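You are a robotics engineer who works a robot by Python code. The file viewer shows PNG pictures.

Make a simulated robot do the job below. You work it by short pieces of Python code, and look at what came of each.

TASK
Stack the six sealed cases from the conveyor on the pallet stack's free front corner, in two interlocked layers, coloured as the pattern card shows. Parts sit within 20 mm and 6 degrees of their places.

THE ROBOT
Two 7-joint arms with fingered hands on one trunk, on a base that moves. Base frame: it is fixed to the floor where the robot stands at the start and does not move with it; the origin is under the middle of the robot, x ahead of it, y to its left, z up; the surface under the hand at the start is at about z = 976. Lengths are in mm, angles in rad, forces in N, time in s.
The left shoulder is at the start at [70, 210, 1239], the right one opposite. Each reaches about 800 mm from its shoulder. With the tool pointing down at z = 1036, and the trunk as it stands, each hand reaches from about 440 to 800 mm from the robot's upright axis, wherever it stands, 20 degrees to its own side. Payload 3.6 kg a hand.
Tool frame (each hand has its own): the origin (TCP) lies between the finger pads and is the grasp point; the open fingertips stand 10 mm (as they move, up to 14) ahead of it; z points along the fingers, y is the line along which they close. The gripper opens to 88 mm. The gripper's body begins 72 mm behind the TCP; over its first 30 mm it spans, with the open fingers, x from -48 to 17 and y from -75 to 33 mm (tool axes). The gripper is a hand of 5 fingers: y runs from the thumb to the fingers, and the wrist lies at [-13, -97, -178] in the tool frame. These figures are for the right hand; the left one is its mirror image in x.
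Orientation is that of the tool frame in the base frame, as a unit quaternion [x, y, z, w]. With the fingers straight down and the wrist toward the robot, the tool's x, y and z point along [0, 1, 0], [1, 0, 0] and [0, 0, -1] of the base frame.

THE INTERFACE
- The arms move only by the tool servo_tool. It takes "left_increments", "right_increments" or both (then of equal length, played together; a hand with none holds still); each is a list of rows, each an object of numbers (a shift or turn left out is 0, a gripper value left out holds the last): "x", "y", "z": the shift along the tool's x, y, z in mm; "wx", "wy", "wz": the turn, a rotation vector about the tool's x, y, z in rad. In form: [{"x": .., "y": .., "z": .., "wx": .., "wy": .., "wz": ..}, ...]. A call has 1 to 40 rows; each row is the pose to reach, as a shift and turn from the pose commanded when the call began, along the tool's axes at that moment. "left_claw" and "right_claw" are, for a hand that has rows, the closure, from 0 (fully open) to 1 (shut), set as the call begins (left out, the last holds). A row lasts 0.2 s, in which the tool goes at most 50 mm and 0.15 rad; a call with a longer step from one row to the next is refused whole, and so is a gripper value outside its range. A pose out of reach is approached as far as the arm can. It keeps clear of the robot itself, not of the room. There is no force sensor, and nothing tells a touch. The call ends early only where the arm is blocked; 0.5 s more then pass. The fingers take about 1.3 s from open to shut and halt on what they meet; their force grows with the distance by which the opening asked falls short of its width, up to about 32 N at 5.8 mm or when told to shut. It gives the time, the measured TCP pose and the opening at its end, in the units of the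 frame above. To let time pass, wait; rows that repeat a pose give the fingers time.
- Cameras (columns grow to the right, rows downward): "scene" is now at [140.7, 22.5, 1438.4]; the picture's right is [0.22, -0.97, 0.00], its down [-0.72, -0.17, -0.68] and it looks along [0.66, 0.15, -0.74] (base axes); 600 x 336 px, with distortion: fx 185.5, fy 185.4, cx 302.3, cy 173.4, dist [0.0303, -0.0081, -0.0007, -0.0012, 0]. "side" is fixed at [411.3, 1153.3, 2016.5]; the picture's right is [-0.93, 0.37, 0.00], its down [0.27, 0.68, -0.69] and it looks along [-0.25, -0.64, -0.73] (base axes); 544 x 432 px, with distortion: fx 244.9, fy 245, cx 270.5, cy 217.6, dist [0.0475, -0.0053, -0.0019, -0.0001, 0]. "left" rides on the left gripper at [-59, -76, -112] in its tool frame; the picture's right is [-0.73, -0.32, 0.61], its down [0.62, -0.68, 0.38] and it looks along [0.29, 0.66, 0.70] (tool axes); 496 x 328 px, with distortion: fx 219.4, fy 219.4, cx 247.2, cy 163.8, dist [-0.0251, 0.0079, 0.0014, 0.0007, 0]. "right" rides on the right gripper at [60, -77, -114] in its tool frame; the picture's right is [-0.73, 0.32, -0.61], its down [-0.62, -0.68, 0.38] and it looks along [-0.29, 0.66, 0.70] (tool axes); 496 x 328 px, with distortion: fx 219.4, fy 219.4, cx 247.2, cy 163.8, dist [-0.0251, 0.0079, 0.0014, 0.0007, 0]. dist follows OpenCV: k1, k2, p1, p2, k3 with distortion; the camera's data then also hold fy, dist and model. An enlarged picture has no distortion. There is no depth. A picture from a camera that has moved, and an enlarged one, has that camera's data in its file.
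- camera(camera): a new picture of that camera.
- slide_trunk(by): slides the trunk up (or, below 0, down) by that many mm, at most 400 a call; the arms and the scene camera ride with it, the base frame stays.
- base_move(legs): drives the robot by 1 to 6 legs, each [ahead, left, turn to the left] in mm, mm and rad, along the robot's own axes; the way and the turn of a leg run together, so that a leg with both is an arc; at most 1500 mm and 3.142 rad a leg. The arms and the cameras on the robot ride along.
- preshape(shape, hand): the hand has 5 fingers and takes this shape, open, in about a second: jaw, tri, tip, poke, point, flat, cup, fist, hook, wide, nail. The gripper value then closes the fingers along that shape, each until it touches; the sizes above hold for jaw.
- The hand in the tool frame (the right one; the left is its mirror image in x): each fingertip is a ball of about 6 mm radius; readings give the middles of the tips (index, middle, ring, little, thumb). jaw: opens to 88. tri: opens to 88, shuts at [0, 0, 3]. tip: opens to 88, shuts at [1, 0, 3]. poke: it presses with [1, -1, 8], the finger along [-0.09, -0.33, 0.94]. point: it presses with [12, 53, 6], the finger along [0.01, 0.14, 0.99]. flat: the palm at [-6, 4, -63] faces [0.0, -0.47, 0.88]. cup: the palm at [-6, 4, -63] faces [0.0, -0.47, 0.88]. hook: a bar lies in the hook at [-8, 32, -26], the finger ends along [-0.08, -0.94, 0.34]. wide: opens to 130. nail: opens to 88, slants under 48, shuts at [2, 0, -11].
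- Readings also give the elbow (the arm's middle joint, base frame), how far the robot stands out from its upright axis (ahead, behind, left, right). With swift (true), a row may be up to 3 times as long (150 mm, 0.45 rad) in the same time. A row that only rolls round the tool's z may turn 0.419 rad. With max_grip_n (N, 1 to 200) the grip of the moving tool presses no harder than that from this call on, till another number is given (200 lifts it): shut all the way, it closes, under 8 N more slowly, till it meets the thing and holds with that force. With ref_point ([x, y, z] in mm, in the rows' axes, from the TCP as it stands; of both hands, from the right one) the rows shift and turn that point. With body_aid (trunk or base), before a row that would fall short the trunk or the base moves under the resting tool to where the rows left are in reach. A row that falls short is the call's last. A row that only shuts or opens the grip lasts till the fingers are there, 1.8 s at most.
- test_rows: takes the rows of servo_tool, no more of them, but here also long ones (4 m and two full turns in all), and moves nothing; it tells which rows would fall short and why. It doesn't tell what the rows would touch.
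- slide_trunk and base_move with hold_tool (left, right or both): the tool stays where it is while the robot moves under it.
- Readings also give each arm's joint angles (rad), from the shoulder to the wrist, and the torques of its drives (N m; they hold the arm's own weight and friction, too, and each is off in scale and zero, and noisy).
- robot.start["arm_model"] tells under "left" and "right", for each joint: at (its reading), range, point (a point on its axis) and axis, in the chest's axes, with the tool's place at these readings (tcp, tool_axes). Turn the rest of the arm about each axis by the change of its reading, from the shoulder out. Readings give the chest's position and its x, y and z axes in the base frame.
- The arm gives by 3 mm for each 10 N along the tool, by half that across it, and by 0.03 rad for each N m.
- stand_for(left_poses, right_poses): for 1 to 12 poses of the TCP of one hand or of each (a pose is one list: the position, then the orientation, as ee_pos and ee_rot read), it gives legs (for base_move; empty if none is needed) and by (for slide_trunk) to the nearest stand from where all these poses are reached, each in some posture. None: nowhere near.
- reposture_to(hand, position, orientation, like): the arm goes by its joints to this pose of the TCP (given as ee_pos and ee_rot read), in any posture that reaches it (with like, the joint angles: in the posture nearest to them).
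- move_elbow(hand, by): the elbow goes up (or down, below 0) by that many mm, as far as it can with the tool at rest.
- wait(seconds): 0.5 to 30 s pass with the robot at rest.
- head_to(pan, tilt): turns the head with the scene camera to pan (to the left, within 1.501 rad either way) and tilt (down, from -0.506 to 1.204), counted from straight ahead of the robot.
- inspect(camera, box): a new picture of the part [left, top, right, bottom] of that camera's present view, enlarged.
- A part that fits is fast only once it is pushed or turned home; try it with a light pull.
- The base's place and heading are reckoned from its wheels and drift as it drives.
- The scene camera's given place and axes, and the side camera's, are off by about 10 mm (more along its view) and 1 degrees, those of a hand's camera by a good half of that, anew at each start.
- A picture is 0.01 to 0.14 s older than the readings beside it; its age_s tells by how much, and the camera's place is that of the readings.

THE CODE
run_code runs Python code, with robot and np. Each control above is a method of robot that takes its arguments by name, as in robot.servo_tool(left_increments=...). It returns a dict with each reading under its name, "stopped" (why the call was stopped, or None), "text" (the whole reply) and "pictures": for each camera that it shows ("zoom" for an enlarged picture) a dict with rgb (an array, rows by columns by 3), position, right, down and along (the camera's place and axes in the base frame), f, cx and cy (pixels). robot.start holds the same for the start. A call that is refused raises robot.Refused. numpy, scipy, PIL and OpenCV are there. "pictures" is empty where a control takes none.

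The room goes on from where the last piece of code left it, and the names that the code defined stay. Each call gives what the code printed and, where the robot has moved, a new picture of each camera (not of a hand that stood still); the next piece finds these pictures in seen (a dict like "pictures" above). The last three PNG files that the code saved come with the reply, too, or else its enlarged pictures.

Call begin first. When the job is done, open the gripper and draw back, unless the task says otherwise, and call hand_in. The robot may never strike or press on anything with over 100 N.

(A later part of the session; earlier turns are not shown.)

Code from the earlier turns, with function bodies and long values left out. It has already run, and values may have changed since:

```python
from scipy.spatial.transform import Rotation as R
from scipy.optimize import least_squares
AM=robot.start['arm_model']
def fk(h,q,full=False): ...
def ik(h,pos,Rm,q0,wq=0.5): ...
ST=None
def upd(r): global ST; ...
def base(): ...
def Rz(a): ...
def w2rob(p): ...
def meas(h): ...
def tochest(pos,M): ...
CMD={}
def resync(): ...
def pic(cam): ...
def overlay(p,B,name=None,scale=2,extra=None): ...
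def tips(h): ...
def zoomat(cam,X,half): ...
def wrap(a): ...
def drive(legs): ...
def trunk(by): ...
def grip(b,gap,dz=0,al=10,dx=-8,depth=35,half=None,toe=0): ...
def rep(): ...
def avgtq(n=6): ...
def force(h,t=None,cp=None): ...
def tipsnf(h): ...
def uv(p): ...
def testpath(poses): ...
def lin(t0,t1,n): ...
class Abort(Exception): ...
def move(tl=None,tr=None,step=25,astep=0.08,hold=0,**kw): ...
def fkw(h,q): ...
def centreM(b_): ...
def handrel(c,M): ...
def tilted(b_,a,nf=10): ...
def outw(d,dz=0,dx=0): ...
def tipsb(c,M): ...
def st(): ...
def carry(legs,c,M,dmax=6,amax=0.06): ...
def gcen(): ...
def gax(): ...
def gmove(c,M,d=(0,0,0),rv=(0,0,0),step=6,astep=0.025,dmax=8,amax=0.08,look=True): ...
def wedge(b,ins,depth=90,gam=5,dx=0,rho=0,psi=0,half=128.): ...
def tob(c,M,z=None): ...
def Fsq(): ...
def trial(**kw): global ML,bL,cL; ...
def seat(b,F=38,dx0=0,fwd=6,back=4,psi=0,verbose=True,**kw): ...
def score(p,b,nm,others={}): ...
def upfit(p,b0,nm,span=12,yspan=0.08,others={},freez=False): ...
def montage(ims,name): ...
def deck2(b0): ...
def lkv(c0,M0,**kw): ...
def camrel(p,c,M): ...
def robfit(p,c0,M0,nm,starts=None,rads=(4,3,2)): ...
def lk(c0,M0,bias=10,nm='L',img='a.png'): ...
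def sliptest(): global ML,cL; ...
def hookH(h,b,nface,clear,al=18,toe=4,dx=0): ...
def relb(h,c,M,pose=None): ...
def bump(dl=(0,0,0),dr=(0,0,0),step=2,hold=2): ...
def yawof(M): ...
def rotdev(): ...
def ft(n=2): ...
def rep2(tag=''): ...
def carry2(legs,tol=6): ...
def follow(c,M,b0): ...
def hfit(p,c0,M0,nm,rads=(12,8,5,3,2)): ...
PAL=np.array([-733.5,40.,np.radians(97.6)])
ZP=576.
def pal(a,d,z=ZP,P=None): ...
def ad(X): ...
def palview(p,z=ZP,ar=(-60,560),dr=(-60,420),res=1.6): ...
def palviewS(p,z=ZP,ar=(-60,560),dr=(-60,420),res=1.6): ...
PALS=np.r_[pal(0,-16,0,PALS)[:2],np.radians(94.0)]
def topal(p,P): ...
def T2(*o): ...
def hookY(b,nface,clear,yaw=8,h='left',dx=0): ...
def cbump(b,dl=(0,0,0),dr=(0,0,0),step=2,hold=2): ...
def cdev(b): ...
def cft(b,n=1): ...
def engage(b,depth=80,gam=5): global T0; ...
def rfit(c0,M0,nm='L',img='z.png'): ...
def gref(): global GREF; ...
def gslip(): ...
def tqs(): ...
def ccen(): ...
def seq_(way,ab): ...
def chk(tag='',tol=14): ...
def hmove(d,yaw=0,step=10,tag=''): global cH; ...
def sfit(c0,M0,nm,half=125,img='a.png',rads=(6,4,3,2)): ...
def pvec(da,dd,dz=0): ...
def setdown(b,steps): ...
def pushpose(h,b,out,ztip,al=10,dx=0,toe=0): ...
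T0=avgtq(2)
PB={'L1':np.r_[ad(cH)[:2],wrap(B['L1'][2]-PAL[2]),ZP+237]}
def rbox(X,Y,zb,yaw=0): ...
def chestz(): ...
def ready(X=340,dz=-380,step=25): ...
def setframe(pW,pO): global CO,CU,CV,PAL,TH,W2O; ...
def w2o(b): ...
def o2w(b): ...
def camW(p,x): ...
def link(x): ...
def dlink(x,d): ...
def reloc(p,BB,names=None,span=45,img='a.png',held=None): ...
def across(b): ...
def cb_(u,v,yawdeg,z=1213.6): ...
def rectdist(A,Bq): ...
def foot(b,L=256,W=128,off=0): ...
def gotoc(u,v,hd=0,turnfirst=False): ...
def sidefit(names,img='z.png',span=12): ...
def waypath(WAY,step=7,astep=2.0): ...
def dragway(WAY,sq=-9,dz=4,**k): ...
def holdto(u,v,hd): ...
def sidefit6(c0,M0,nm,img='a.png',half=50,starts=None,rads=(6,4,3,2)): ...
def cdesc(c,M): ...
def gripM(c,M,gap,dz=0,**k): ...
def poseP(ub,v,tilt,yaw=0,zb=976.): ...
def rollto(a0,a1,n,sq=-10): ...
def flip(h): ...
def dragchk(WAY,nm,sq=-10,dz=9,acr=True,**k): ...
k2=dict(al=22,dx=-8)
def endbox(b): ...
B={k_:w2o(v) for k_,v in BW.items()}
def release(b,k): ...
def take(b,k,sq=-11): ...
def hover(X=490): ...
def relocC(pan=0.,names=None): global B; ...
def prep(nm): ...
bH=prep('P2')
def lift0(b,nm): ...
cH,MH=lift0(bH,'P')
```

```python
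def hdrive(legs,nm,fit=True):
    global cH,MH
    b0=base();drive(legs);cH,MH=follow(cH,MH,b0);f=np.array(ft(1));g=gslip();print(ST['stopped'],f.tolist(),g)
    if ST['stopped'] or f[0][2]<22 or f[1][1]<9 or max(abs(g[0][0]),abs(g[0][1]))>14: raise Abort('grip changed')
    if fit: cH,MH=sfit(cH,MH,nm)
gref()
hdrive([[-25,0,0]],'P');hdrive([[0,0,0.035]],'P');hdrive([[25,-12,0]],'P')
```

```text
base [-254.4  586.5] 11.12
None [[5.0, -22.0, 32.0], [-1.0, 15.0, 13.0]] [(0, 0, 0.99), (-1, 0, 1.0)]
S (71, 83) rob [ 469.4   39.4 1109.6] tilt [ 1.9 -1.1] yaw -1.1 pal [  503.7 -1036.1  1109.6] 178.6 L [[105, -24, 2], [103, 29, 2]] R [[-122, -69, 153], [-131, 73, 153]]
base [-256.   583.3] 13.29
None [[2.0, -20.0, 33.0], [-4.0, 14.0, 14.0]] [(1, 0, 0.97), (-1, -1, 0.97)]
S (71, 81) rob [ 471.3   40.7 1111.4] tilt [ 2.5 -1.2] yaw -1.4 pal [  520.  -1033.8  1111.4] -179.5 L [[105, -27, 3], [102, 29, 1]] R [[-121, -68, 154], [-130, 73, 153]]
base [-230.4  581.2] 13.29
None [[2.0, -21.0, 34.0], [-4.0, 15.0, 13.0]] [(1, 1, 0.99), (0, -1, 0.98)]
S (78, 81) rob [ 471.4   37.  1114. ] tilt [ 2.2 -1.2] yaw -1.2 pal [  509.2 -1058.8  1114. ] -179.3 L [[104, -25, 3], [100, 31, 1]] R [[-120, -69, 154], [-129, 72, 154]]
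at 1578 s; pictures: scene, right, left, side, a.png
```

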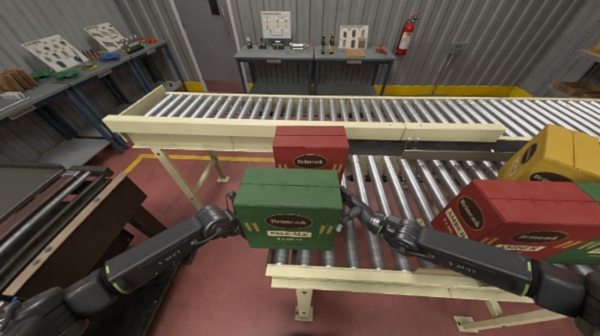

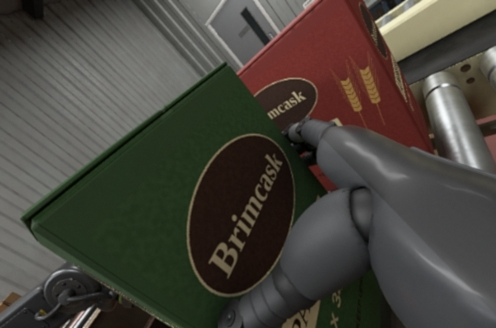

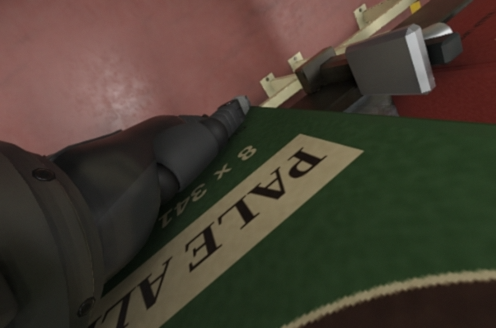

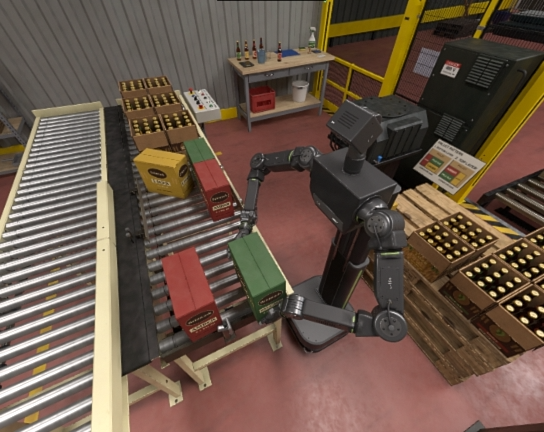

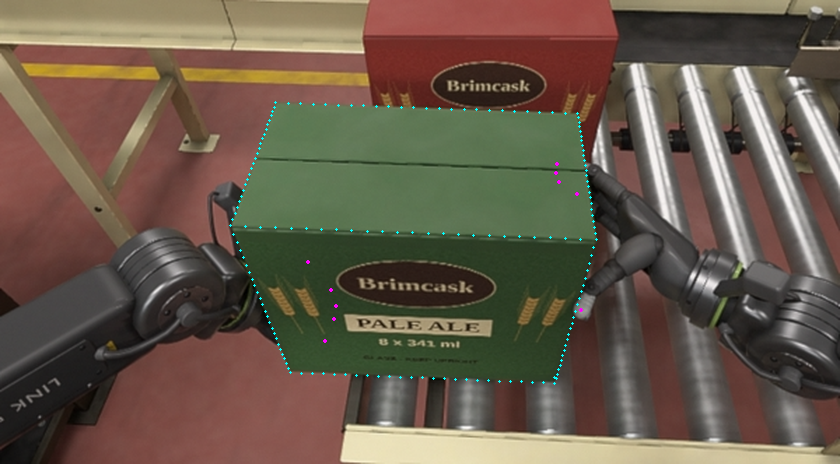

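```python
hmove([0,0,25],step=6);print(ft(1))
hdrive([[-150,0,0]],'P',False);print(ad(np.r_[base()[:2],0]).round(0),ST['stands out'])
tot=(PAL[2]+np.pi/2-base()[2])%(2*np.pi)
for i in range(3): hdrive([[0,0,tot/3]],'P',False)
cH,MH=sfit(cH,MH,'P')
BP={'L1':np.r_[pal(*PB['L1'][:2],0,PALS)[:2],PB['L1'][2]+PALS[2],ZP+237]}
ps_=pic('scene');overlay(camW(ps_,W2O),BP,'z.png',2,[pal(a_,d_,z_,PALS) for a_,d_,z_ in ((475,16,813),(475,212,813),(475,13,576),(0,0,576),(0,800,576))])
```

```text
[[-8.0, -33.0, 12.0], [10.0, 19.0, -6.0]] [(1, 0, 0.96), (0, -2, 0.97)] [46, 50, 43, 28] [0.48, 0.87, -0.9, 1.9, -2.14, 0.93, -0.73] [0.75, 1.06, -1.35, 1.97, -2.13, -0.25, -1.66]
[[2.0, -22.0, 33.0], [-3.0, 14.0, 12.0]]
base [-381.8  545. ] 13.18
None [[1.0, -22.0, 34.0], [-5.0, 14.0, 13.0]] [(2, 1, 0.97), (1, 0, 0.99)]
[ 451. -433.    0.] [553.0, 267.0, 509.0, 533.0]
base [-376.9  540.6] 72.08
None [[3.0, -23.0, 36.0], [-5.0, 16.0, 11.0]] [(2, 2, 0.99), (3, -2, 0.96)]
base [-379.4  543.1] 130.98
None [[1.0, -20.0, 36.0], [-5.0, 14.0, 13.0]] [(4, 3, 0.97), (4, -3, 0.97)]
base [-378.6  540.9] -169.65
None [[2.0, -22.0, 36.0], [-4.0, 16.0, 12.0]] [(5, 4, 0.94), (5, -3, 0.93)]
S (76, 82) rob [ 478.2   40.5 1147.3] tilt [ 2.1 -1.9] yaw -1.6 pal [ 414.4   43.3 1147.3] -2.6 L [[104, -21, 2], [99, 35, 1]] R [[-121, -65, 157], [-131, 76, 157]]
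at 1626 s; pictures: scene, right, left, side, a.png, z.png
```

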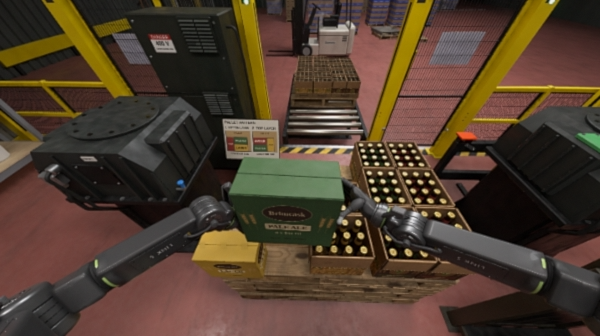

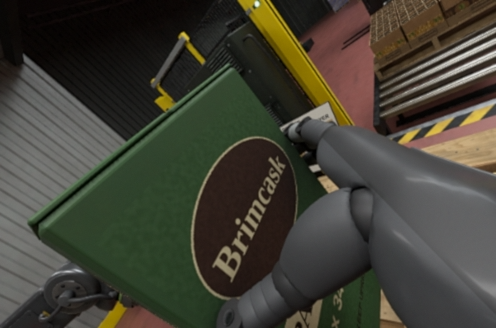

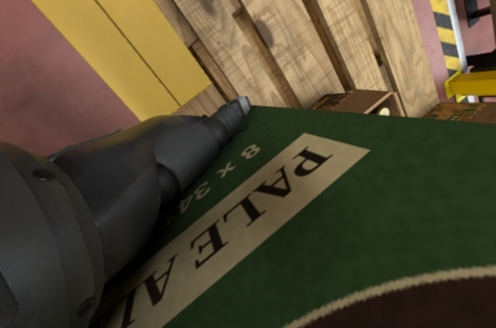

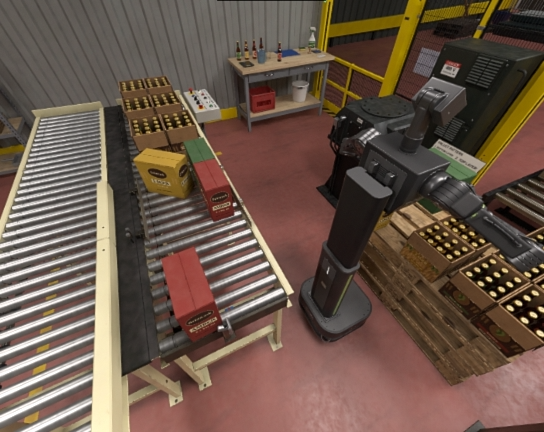

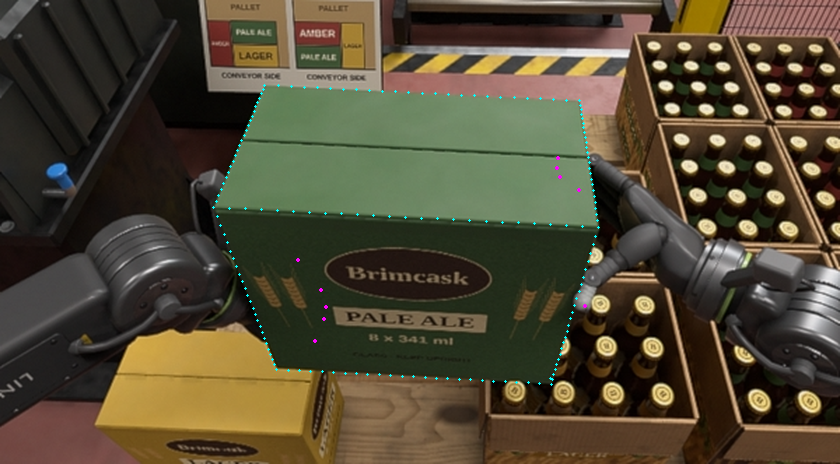

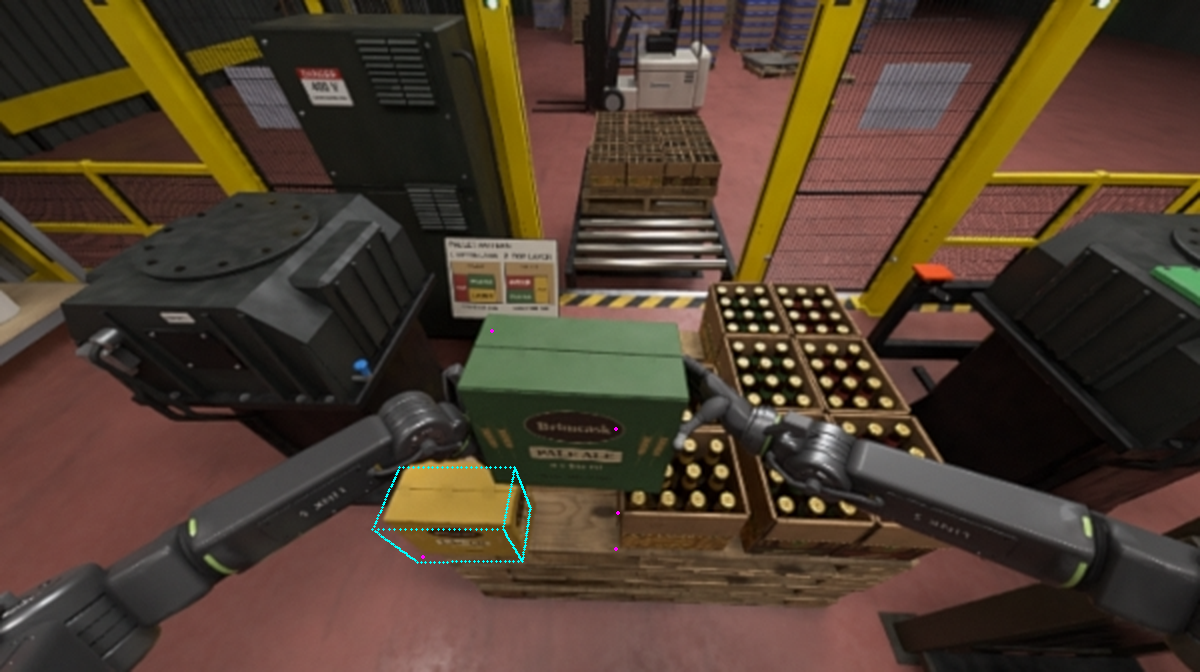

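```python
print(ST['chest position'],ST['left_joint angles'],ST['right_joint angles'])
def relocP(span=30,img='z.png',half=None,names=None):
    cen=np.mean([w2o(v)[:2] for v in BP.values()],0);z=zoomat('scene',np.r_[cen,720],half or 90);z['rs']=1.8
    hb_=o2w(tob(cH,MH)) if HOLD else None
    return reloc(z,BP,names=names,span=span,img=img,held=hb_)
HOLD=True
relocP();print(ad(np.r_[base()[:2],0]).round(0),np.degrees(wrap(base()[2]-PAL[2]-np.pi/2)).round(1))
def legto(a,d,hd=0):
    p=pal(a,d);b=base();th=PAL[2]+np.pi/2+np.radians(hd);dd=Rz(-b[2])@[p[0]-b[0],p[1]-b[1],0];return dd[0],dd[1],wrap(th-b[2])
x,y,t=legto(118,-400,1.5);hdrive([[x,y,0],[0,0,t]],'P',False)
cH,MH=sfit(cH,MH,'P');relocP();print(ad(np.r_[base()[:2],0]).round(0),np.degrees(wrap(base()[2]-PAL[2]-np.pi/2)).round(1),ad(cH).round(0))
```

```text
[-389.3, 541.3, 1406.4] [0.492, 0.881, -0.89, 1.918, -2.136, 0.953, -0.719] [0.749, 1.065, -1.333, 1.991, -2.114, -0.23, -1.672]
reloc (46, 58) [ 2.5  1.8 -3.2]
[ 448. -438.    0.] 0.8
base [-365.9  205.7] -168.62
None [[3.0, -23.0, 36.0], [-5.0, 14.0, 12.0]] [(6, 5, 0.94), (6, -3, 0.95)]
S (80, 82) rob [ 474.5   45.6 1149.3] tilt [ 1.9 -2.2] yaw -1.6 pal [  55.    77.9 1149.3] 0.2 L [[101, -22, 2], [98, 33, 1]] R [[-120, -66, 158], [-131, 74, 159]]
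reloc (31, 41) [2.7 6.4 0.3]
[ 122. -397.    0.] 1.6 [  63.   76. 1149.]
at 1639 s; pictures: scene, right, left, side, a.png, z.png
```

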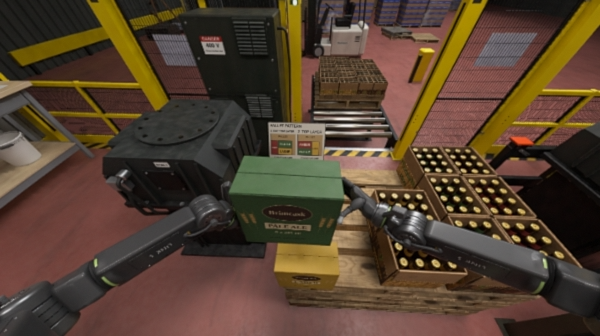

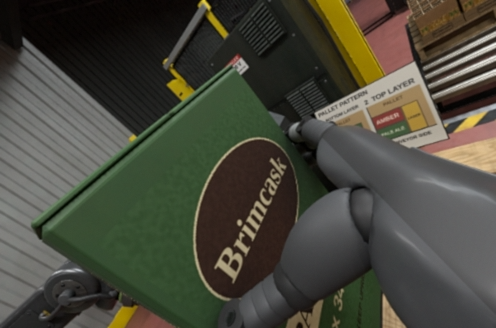

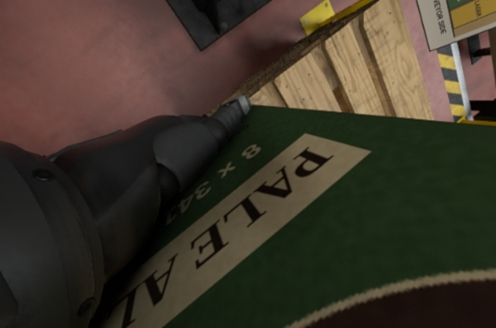

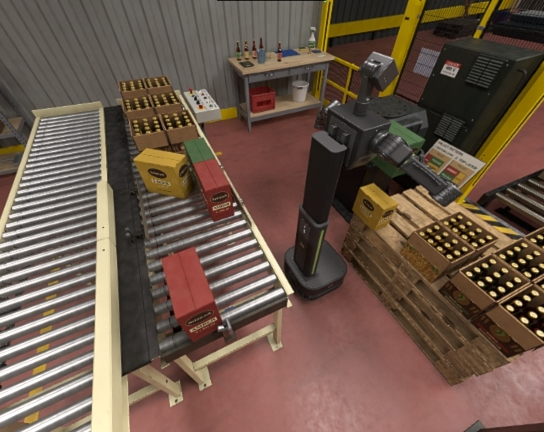

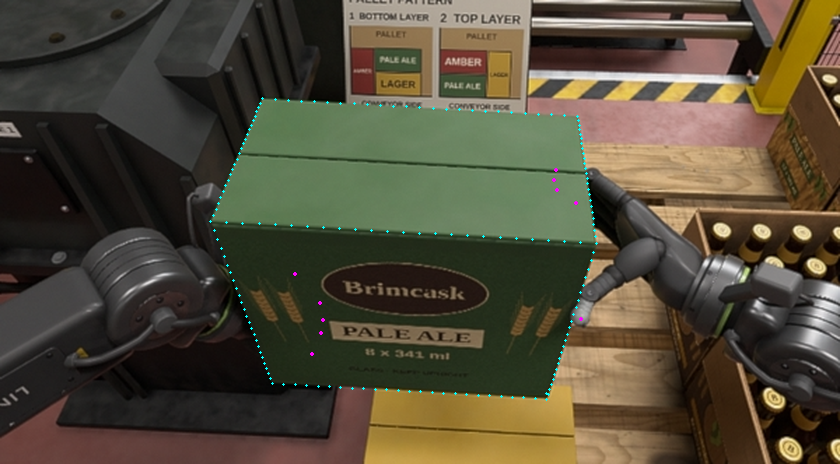

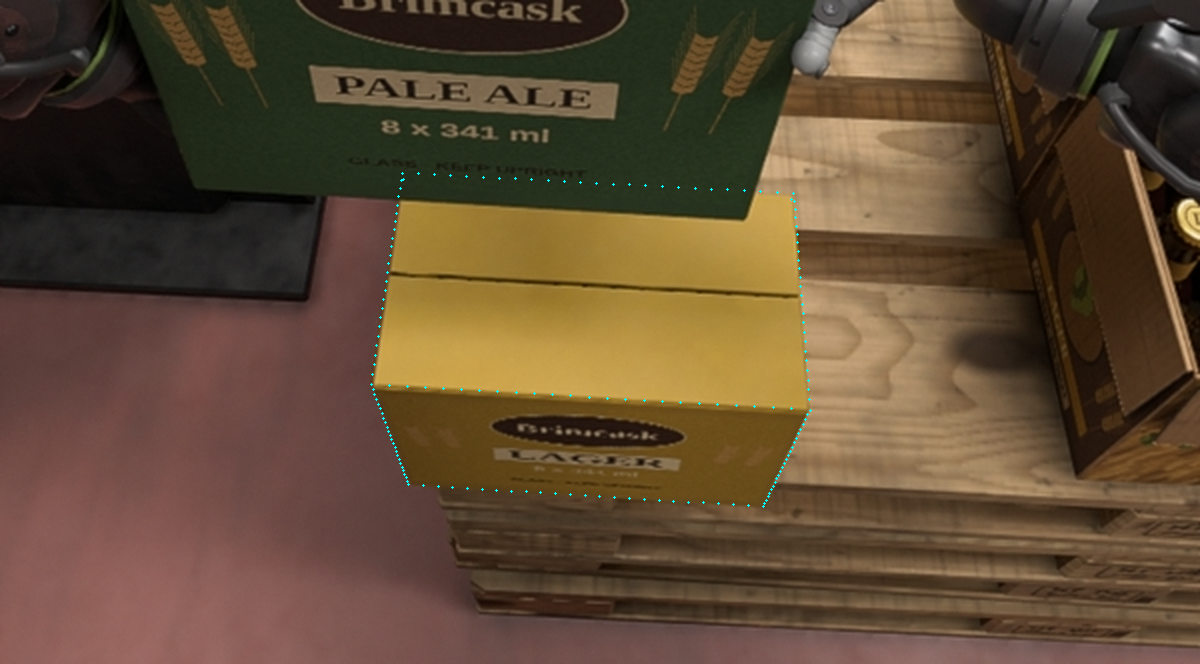

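```python
def jstep(h,q,pos,Rm):
    s=least_squares(lambda x:np.r_[fk(h,x)[0]-pos,200*R.from_matrix(fk(h,x)[1]@Rm.T).as_rotvec(),0.3*(x-q)],q,max_nfev=30);return s.x
def boxd(p,lo,hi): return np.linalg.norm(np.maximum(np.maximum(np.array(lo)-p,p-np.array(hi)),0),axis=-1)
OBS={'open':([475,14,576],[1200,420,815]),'ped':([-900,285,0],[-232,950,1075])}
def clear(h,q,ra,rd,hd,zc,obs):
    _,_,P,_=fk(h,q,True);Rr=Rz(np.pi/2+np.radians(hd));P=P@Rr.T+[ra,rd,zc];S,E,W=P[1],P[3],P[5];t=np.linspace(0,1,15)[:,None]
    seg=np.r_[S+(E-S)*t,E+(W-E)*t];return {k_:int(boxd(seg,*v).min()-52) for k_,v in obs.items()},E.round(0).tolist(),W.round(0).tolist()
def predict(ca,cd,czb,cyaw,ra,rd,hd,zc,obs,n=8):
    """held case to pallet pose (ca,cd,bottom z,yaw deg rel. parallel) with the robot at (ra,rd,hd), chest zc"""
    C=np.array(ST['chest axes'],float);cp=np.array(ST['chest position'],float);c0=C@(cH-cp);y0=np.arctan2((C@MH)[1,0],(C@MH)[0,0])
    c1=Rz(-np.pi/2-np.radians(hd))@[ca-ra,cd-rd,czb+118.5-zc];y1=np.pi/2+np.radians(cyaw-hd);out=[]
    for h in ('left','right'):
        q=np.array(ST[h+'_joint angles'],float);p0,M0=fk(h,q);rg=np.array(AM[h]['range']);mg=9
        for s in np.linspace(0,1,n+1)[1:]:
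            Rr=Rz(wrap(y1-y0)*s);q=jstep(h,q,c0+(c1-c0)*s+Rr@(p0-c0),Rr@M0);mg=min(mg,np.min(np.minimum(q-rg[:,0],rg[:,1]-q)))
        out.append((h[0],q.round(2).tolist(),round(float(mg),2),*clear(h,q,ra,rd,hd,zc,obs)))
    return c1.round(0).tolist(),out
for ra,hd,zc in ((122,0,950),(20,0,950),(-60,0,950),(20,0,1080),(-60,0,1080),(-60,-15,1000),(-140,-20,1000)):
    c1,o=predict(60,205,576,0,ra,-322,hd,zc,OBS);print(ra,hd,zc,c1);[print('   ',x) for x in o]
```

```text
122 0 950 [527.0, 62.0, -256.0]
    ('l', [0.59, 0.81, -0.88, 1.7, -2.03, 0.97, -0.86], 0.44, {'open': 554, 'ped': 131}, [-294.0, -112.0, 773.0], [-132.0, 131.0, 749.0])
    ('r', [1.02, 0.91, -1.54, 1.75, -2.24, -0.29, -1.42], 0.54, {'open': -43, 'ped': 564}, [558.0, -74.0, 839.0], [360.0, 113.0, 733.0])
20 0 950 [527.0, -40.0, -256.0]
    ('l', [0.64, 0.58, -0.95, 1.7, -2.26, 1.06, -0.64], 0.36, {'open': 554, 'ped': 131}, [-336.0, -79.0, 745.0], [-132.0, 131.0, 749.0])
    ('r', [1.15, 1.09, -1.72, 1.67, -2.51, -0.54, -1.08], 0.35, {'open': -4, 'ped': 564}, [492.0, -105.0, 878.0], [360.0, 113.0, 733.0])
-60 0 950 [527.0, -120.0, -256.0]
    ('l', [0.68, 0.37, -1.01, 1.61, -2.4, 1.1, -0.53], 0.31, {'open': 554, 'ped': 131}, [-356.0, -56.0, 733.0], [-132.0, 131.0, 749.0])
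    ('r', [1.18, 1.18, -1.76, 1.52, -2.67, -0.76, -0.89], 0.2, {'open': 32, 'ped': 564}, [425.0, -125.0, 890.0], [360.0, 113.0, 733.0])
20 0 1080 [527.0, -40.0, -386.0]
    ('l', [0.54, 0.44, -1.02, 1.3, -2.27, 0.74, -0.86], 0.47, {'open': 554, 'ped': 131}, [-296.0, -93.0, 842.0], [-132.0, 131.0, 749.0])
    ('r', [0.89, 0.84, -1.71, 1.24, -2.5, -0.8, -1.2], 0.36, {'open': 24, 'ped': 564}, [442.0, -81.0, 936.0], [360.0, 113.0, 733.0])
-60 0 1080 [527.0, -120.0, -386.0]
    ('l', [0.57, 0.25, -1.05, 1.2, -2.42, 0.77, -0.73], 0.44, {'open': 554, 'ped': 131}, [-319.0, -77.0, 834.0], [-132.0, 131.0, 749.0])
    ('r', [0.9, 0.9, -1.74, 1.05, -2.58, -1.01, -1.05], 0.28, {'open': 57, 'ped': 564}, [374.0, -90.0, 944.0], [360.0, 113.0, 733.0])
-60 -15 1000 [540.0, 20.0, -306.0]
    ('l', [0.46, 0.65, -0.89, 1.73, -2.48, 0.95, -0.4], 0.39, {'open': 554, 'ped': 131}, [-372.0, -33.0, 778.0], [-132.0, 131.0, 749.0])
    ('r', [1.22, 0.67, -1.91, 1.11, -2.64, -0.9, -0.87], 0.22, {'open': 51, 'ped': 564}, [387.0, -125.0, 902.0], [360.0, 113.0, 733.0])
-140 -20 1000 [564.0, -8.0, -305.0]
    ('l', [0.48, 0.53, -0.89, 1.67, -2.6, 1.02, -0.28], 0.26, {'open': 554, 'ped': 131}, [-391.0, -5.0, 765.0], [-132.0, 131.0, 749.0])
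    ('r', [1.2, 0.47, -1.95, 0.61, -2.71, -1.24, -0.68], 0.15, {'open': 63, 'ped': 563}, [279.0, -123.0, 886.0], [360.0, 113.0, 733.0])
at 1639 s; pictures: none, as the robot has not moved
```

```python
Rb=Rz(base()[2]);gref()
for i in range(2): hmove(Rb@[26,-80,-39],0.014,step=7)
cH,MH=sfit(cH,MH,'P')
trunk(-85);cH=cH+[0,0,-85];chk('trunk')
def hdrive(legs,nm,fit=True):
    global cH,MH
    b0=base();t0=avgtq(1);drive(legs);cH,MH=follow(cH,MH,b0);t1=avgtq(1);df=np.array([force(h,t1[h]-t0[h]+T0[h])[:3] for h in ('left','right')]).round(0);g=gslip();print(ST['stopped'],'dF',df.tolist(),g)
    if ST['stopped'] or np.abs(df).max()>9 or max(abs(g[0][0]),abs(g[0][1]))>14: raise Abort('grip changed')
    if fit: cH,MH=sfit(cH,MH,nm)
x,y,t=legto(-55,-330,0);hdrive([[x,y,0],[0,0,t]],'P')
relocP();print(ad(np.r_[base()[:2],0]).round(0),np.degrees(wrap(base()[2]-PAL[2]-np.pi/2)).round(1),ad(cH).round(0),ST['chest position'][2])
```

```text
[[4.0, -21.0, -24.0], [22.0, 21.0, -29.0]] [(0, 1, 0.96), (2, -1, 0.99)] [45, 50, 43, 28] [0.55, 0.61, -0.98, 1.74, -2.33, 0.99, -0.62] [0.98, 1.12, -1.65, 1.71, -2.45, -0.56, -1.24]
 [[4.0, -20.0, -23.0], [17.0, 28.0, -31.0]] [(3, 4, 0.94), (4, -3, 0.97)] [46, 50, 43, 28] [0.6, 0.34, -1.05, 1.44, -2.44, 0.93, -0.61] [1.0, 1.06, -1.74, 1.32, -2.6, -0.87, -1.03]
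S (86, 104) rob [ 528.  -118.6 1072.4] tilt [ 2.9 -1.6] yaw -1.2 pal [ 225.5  133.8 1072.4] 0.5 L [[105, -18, 3], [102, 35, 2]] R [[-121, -69, 158], [-133, 72, 156]]
trunk [[4.0, -20.0, -23.0], [17.0, 28.0, -31.0]] [(3, 5, 0.9), (3, -1, 0.97)] [45, 50, 43, 29] [0.6, 0.33, -1.04, 1.44, -2.44, 0.94, -0.62] [1.02, 1.05, -1.77, 1.32, -2.58, -0.88, -1.04]
base [-395.5   11.4] -169.65
None dF [[-5.0, 3.0, 3.0], [-4.0, 0.0, 1.0]] [(3, 5, 0.9), (6, -3, 0.98)]
S (82, 105) rob [ 532.8 -125.4  986.9] tilt [ 2.4 -1.6] yaw -1.0 pal [ 55.3 198.7 986.9] -0.4 L [[106, -18, 2], [102, 36, 2]] R [[-121, -67, 158], [-133, 74, 157]]
reloc (35, 66) [-2.3 -2.7  1.6]
[ -67. -333.    0.] -0.3 [ 61. 199. 987.] 1324.1
at 1656 s; pictures: scene, right, left, side, a.png, z.png
```

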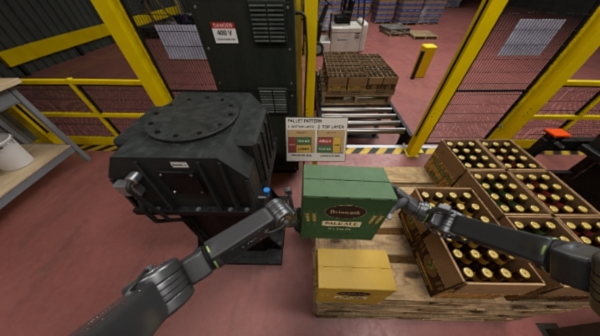

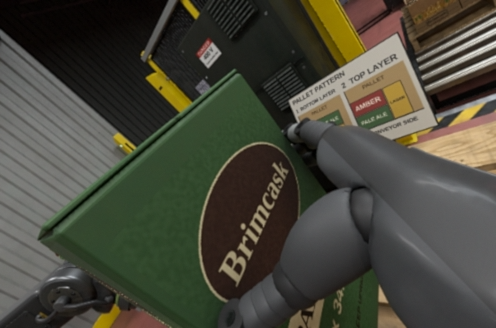

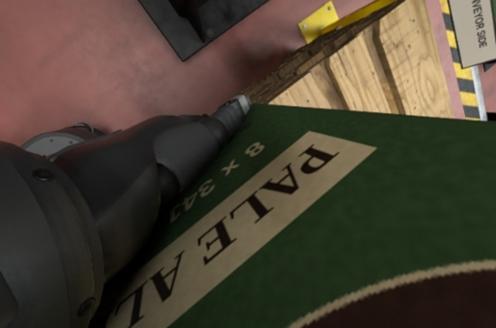

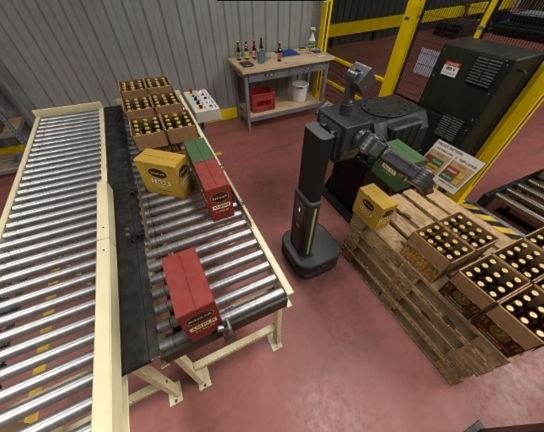

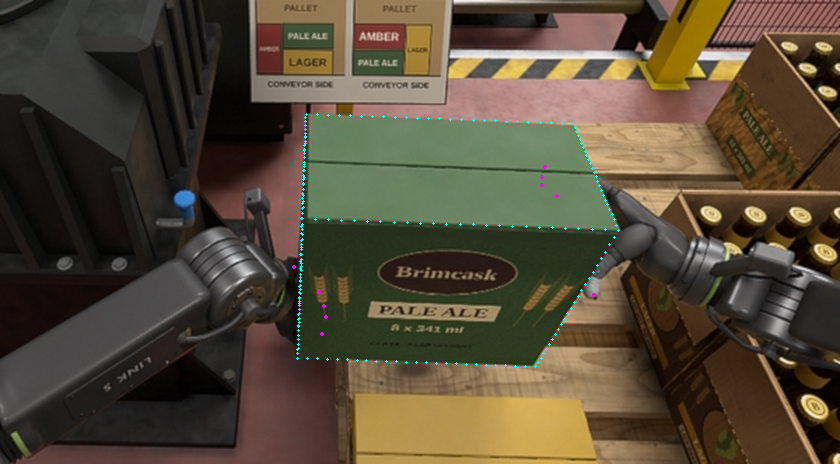

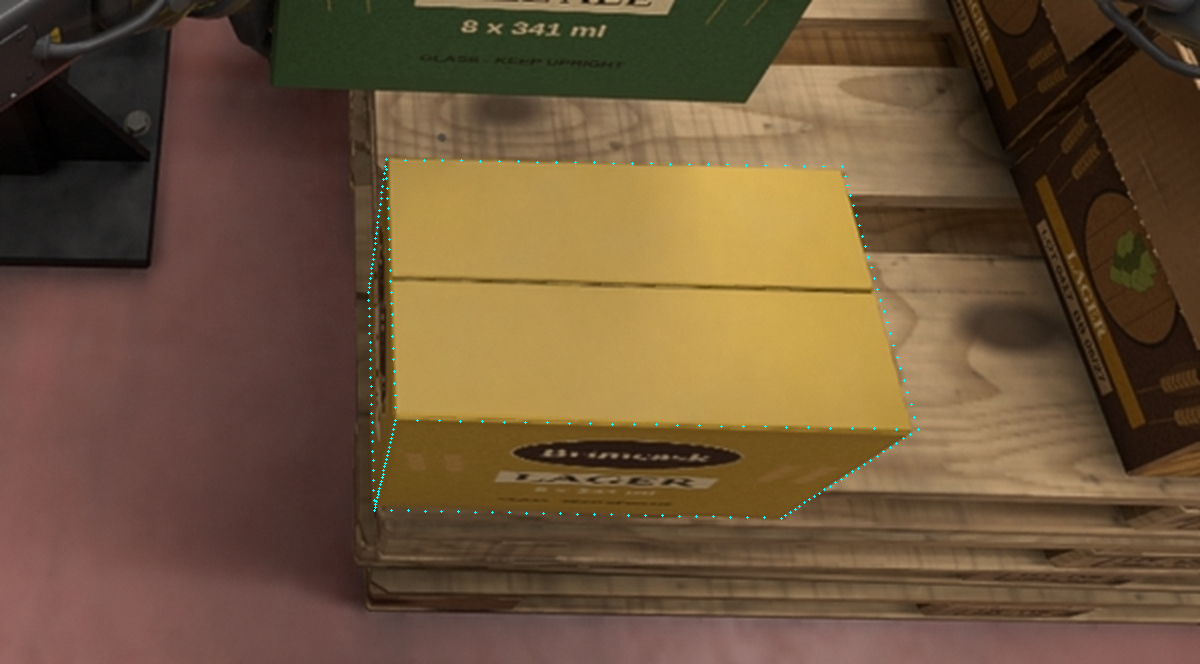

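```python
def _ride(call):
    loc={h:(meas(h)[1].T@(CMD[h][0]-meas(h)[0]),meas(h)[1].T@CMD[h][1]) for h in CMD}
    r=call();upd(r);stp=r['stopped'];upd(robot.wait(seconds=0.7));ST['stopped']=stp
    for h in CMD: p,M=meas(h);CMD[h]=(p+M@loc[h][0],M@loc[h][1])
def drive(legs):
    _ride(lambda:robot.base_move(legs=[[float(x) for x in l] for l in legs]));b=base();print('base',b[:2],round(np.degrees(b[2]),2))
def trunk(by): _ride(lambda:robot.slide_trunk(by=float(by)))
def armgap(obs=OBS):
    p=ad(np.r_[base()[:2],0]);hd=np.degrees(wrap(base()[2]-PAL[2]-np.pi/2))
    return [clear(h,np.array(ST[h+'_joint angles']),p[0],p[1],hd,chestz(),obs)[0] for h in ('left','right')]
BP['L1'][3]=809.5;relocP()
p_=ad(cH);hmove(pvec(64-p_[0],210-p_[1],0),0.005,step=4)
for dzz in (-100,-80,-70):
    trunk(dzz);cH=cH+[0,0,dzz];chk('trunk');cH,MH=sfit(cH,MH,'P');print('thumb',ad(tips('right')[4]).round(0),'hook',ad(tips('left')[1]).round(0),armgap())
    if ad(tips('right')[4])[1]<128: raise Abort('thumb near the lager')
```

```text
reloc (39, 65) [ 1.6  1.7 -0.5]
 [[3.0, -26.0, -17.0], [14.0, 22.0, -30.0]] [(4, 5, 0.93), (7, -5, 0.97)] [47, 50, 43, 29] [0.62, 0.3, -1.04, 1.38, -2.43, 0.92, -0.64] [1.04, 1.02, -1.78, 1.25, -2.6, -0.91, -1.0]
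trunk [[3.0, -26.0, -17.0], [14.0, 22.0, -30.0]] [(4, 5, 0.94), (6, -4, 0.96)] [47, 50, 43, 29] [0.61, 0.3, -1.03, 1.38, -2.44, 0.92, -0.64] [1.04, 1.01, -1.77, 1.24, -2.6, -0.91, -0.99]
S (84, 103) rob [ 544.5 -129.7  886.7] tilt [ 2.7 -1.4] yaw -1.0 pal [ 64.2 209.8 886.7] -1.0 L [[107, -17, 3], [103, 36, 2]] R [[-121, -67, 158], [-133, 73, 156]]
thumb [197. 136. 925.] hook [-39. 210. 765.] [{'open': 571, 'ped': 137}, {'open': 112, 'ped': 563}]
trunk [[3.0, -26.0, -17.0], [14.0, 22.0, -30.0]] [(4, 6, 0.92), (8, -3, 0.96)] [47, 50, 43, 29] [0.62, 0.3, -1.03, 1.38, -2.43, 0.92, -0.64] [1.03, 1.01, -1.77, 1.24, -2.6, -0.92, -0.99]
S (76, 89) rob [ 542.4 -129.5  807.2] tilt [ 2.9 -1.5] yaw -1.4 pal [ 64.  207.7 807.2] -1.4 L [[106, -22, 4], [101, 32, 3]] R [[-120, -70, 158], [-133, 71, 157]]
thumb [196. 136. 846.] hook [-39. 211. 686.] [{'open': 560, 'ped': 136}, {'open': 70, 'ped': 563}]
trunk [[3.0, -26.0, -17.0], [14.0, 22.0, -30.0]] [(4, 6, 0.92), (8, -6, 0.94)] [47, 50, 43, 30] [0.62, 0.3, -1.04, 1.38, -2.44, 0.92, -0.63] [1.04, 1.01, -1.78, 1.24, -2.6, -0.92, -0.99]
S (73, 87) rob [ 542.9 -129.8  736.7] tilt [ 3.6 -1.4] yaw -1.8 pal [ 64.3 208.3 736.7] -1.8 L [[106, -18, 3], [102, 34, 1]] R [[-118, -69, 158], [-133, 72, 155]]
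thumb [196. 135. 775.] hook [-39. 210. 615.] [{'open': 557, 'ped': 136}, {'open': 57, 'ped': 563}]
at 1665 s; pictures: scene, right, left, side, z.png, a.png
```

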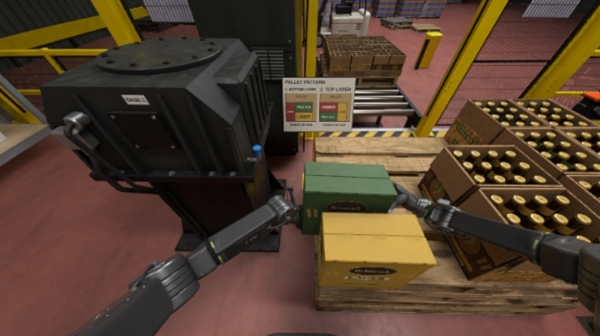

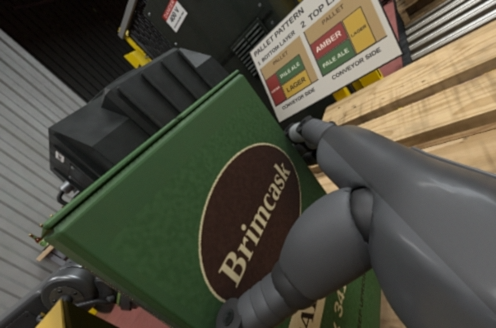

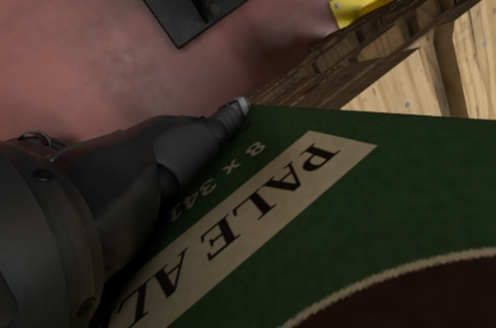

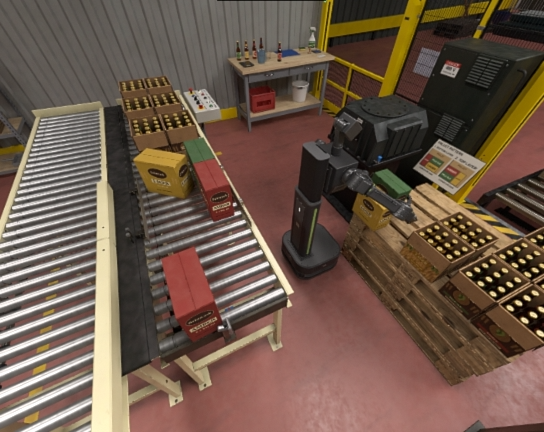

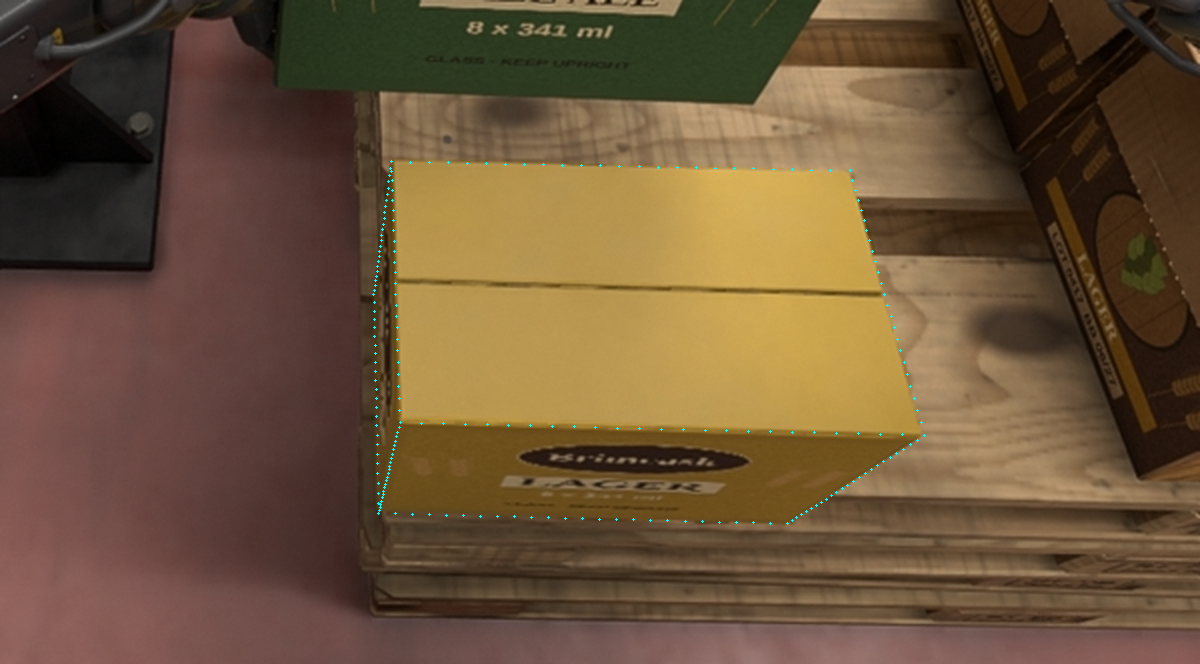

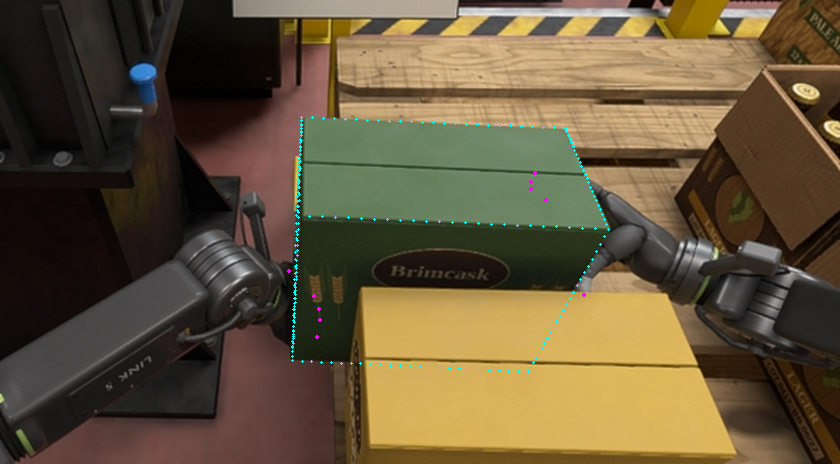

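```python
bH=tob(cH,MH);hmove([0,0,-26],0.012,step=5)
setdown(bH,[((0,0,-10),(0,0,-10)),((0,0,-8),(0,0,-6)),((0,1,-8),(0,0,-4)),((0,2,-8),(0,-1,0)),((0,2,-7),(0,-3,0)),((0,2,-7),(0,-4,0))])
cH,MH=sfit(np.r_[cH[:2],ZP+115],Rz(bH[2]),'P')
```

```text
[[3.0, -29.0, -16.0], [15.0, 24.0, -34.0]] [(4, 6, 0.91), (8, -3, 0.97)] [47, 50, 43, 29] [0.6, 0.27, -1.05, 1.29, -2.44, 0.85, -0.66] [0.99, 0.94, -1.78, 1.11, -2.59, -0.98, -1.01]
[[4.0, -30.0, -19.0], [14.0, 27.0, -35.0]] 588.0
[[8.0, -25.0, -21.0], [15.0, 20.0, -43.0]] 583.0
[[5.0, -25.0, -35.0], [23.0, 14.0, -47.0]] 579.0
[[2.0, -20.0, -36.0], [18.0, 12.0, -46.0]] 572.0
[[-1.0, -15.0, -52.0], [18.0, 10.0, -44.0]] 574.0
[[1.0, -8.0, -60.0], [16.0, 7.0, -47.0]] 571.0
S (62, 81) rob [ 541.3 -126.   689.2] tilt [ 0.1 -0.2] yaw 1.9 pal [ 60.5 206.7 689.2] 1.9 L [[104, -18, 0], [104, 30, -4]] R [[-129, -65, 160], [-132, 75, 163]]
at 1676 s; pictures: scene, right, left, side, a.png
```

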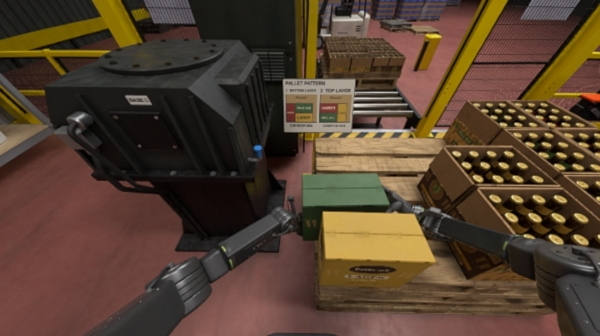

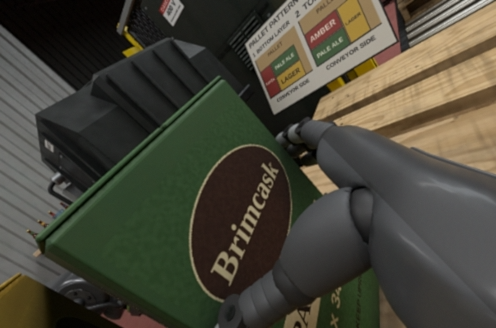

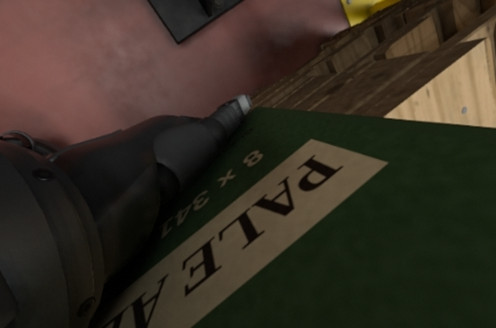

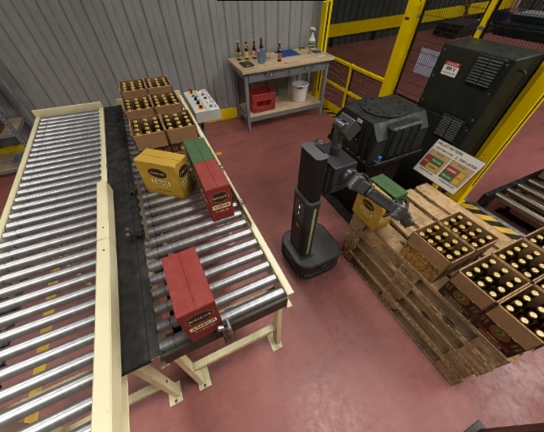

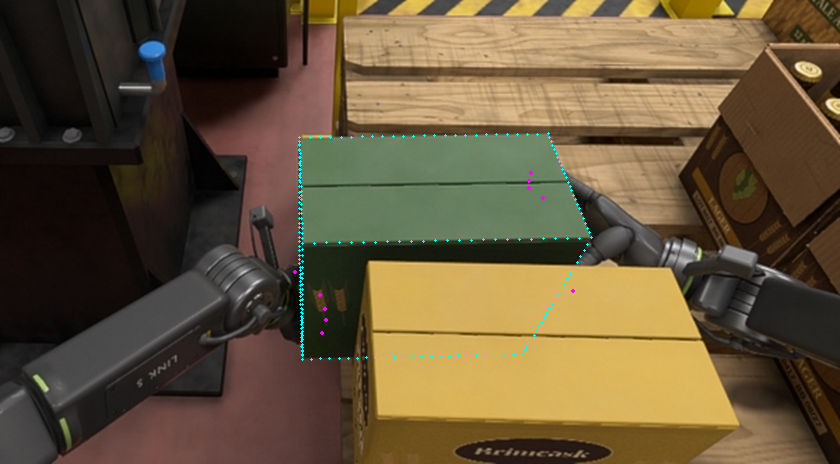

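```python
cbump(bH,(0,1,-8),(0,-8,0),step=3,hold=1);cbump(bH,(0,48,0),(8,-18,0),step=10,hold=1);resync();HOLD=False
def setP(nm,c,M): 
    p_=ad(c);yw=wrap(np.arctan2(M[1,0],M[0,0])-PAL[2]);zt=813. if c[2]<810 else 1050.;PB[nm]=np.r_[p_[:2],yw,zt];BP[nm]=np.r_[pal(p_[0],p_[1],0,PALS)[:2],yw+PALS[2],zt-3.5]
setP('P2',cH,MH)
cbump(bH,(0,0,100),(0,0,100),step=20,hold=0);trunk(200);print(armgap(),tips('left')[:,2].min(),tips('right')[:,2].min())
for h in ('left','right'): upd(robot.preshape(shape='flat',hand=h))
resync();print(ST['left_joint angles'],ST['right_joint angles'],chestz())
g=grip(rbox(490,-60,chestz()-424),40,dz=160,al=22)
print(testpath(lin([CMD['left'],CMD['right']],g,14)))
for k_,h in ((1,'right'),(0,'left')):
    q0=np.array(ST[h+'_joint angles']);q,e,mg=ik(h,*tochest(*g[k_]),np.array([1.6,0.9,-1.5,1.9,-1.5,1.0,-0.8]),2)
    print(h,q.round(2),e,mg,[ad(fkw(h,q0+(q-q0)*s)[0]).round(0).tolist() for s in (0,0.25,0.5,0.75,1)])
```

```text
[{'open': 634, 'ped': 116}, {'open': 189, 'ped': 585}] 850.5189441617869 1004.5124182614853
[0.635, 0.436, -1.004, 1.529, -2.377, 0.984, -0.613] [1.234, 1.105, -1.878, 1.306, -2.621, -0.911, -0.869] 1270.5
right hand would fall short: row 7, 8, 9, 10, 11, 12, 13, 14 (row 7: joint 3, 5 at its end (1 is at the shoulder); short by 13.0 mm and 0.105 rad; another posture of the arm reaches the last pose; with body_aid the robot looks for a place from which the rows are in reach)
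right [ 1.89  1.18 -1.72  2.03 -1.37  1.08 -0.81] 0.012550624078708945 0.3340366636708674 [[204.0, 211.0, 1038.0], [200.0, 292.0, 1109.0], [185.0, 312.0, 1153.0], [148.0, 267.0, 1174.0], [113.0, 163.0, 1186.0]]
left [ 1.92  0.89 -1.76  2.06 -1.5   0.99 -0.45] 0.009247908829752571 0.42358746196491937 [[-65.0, 216.0, 877.0], [-56.0, 235.0, 986.0], [-67.0, 225.0, 1070.0], [-92.0, 200.0, 1135.0], [-124.0, 163.0, 1186.0]]
at 1688 s; pictures: scene, right, left, side
```

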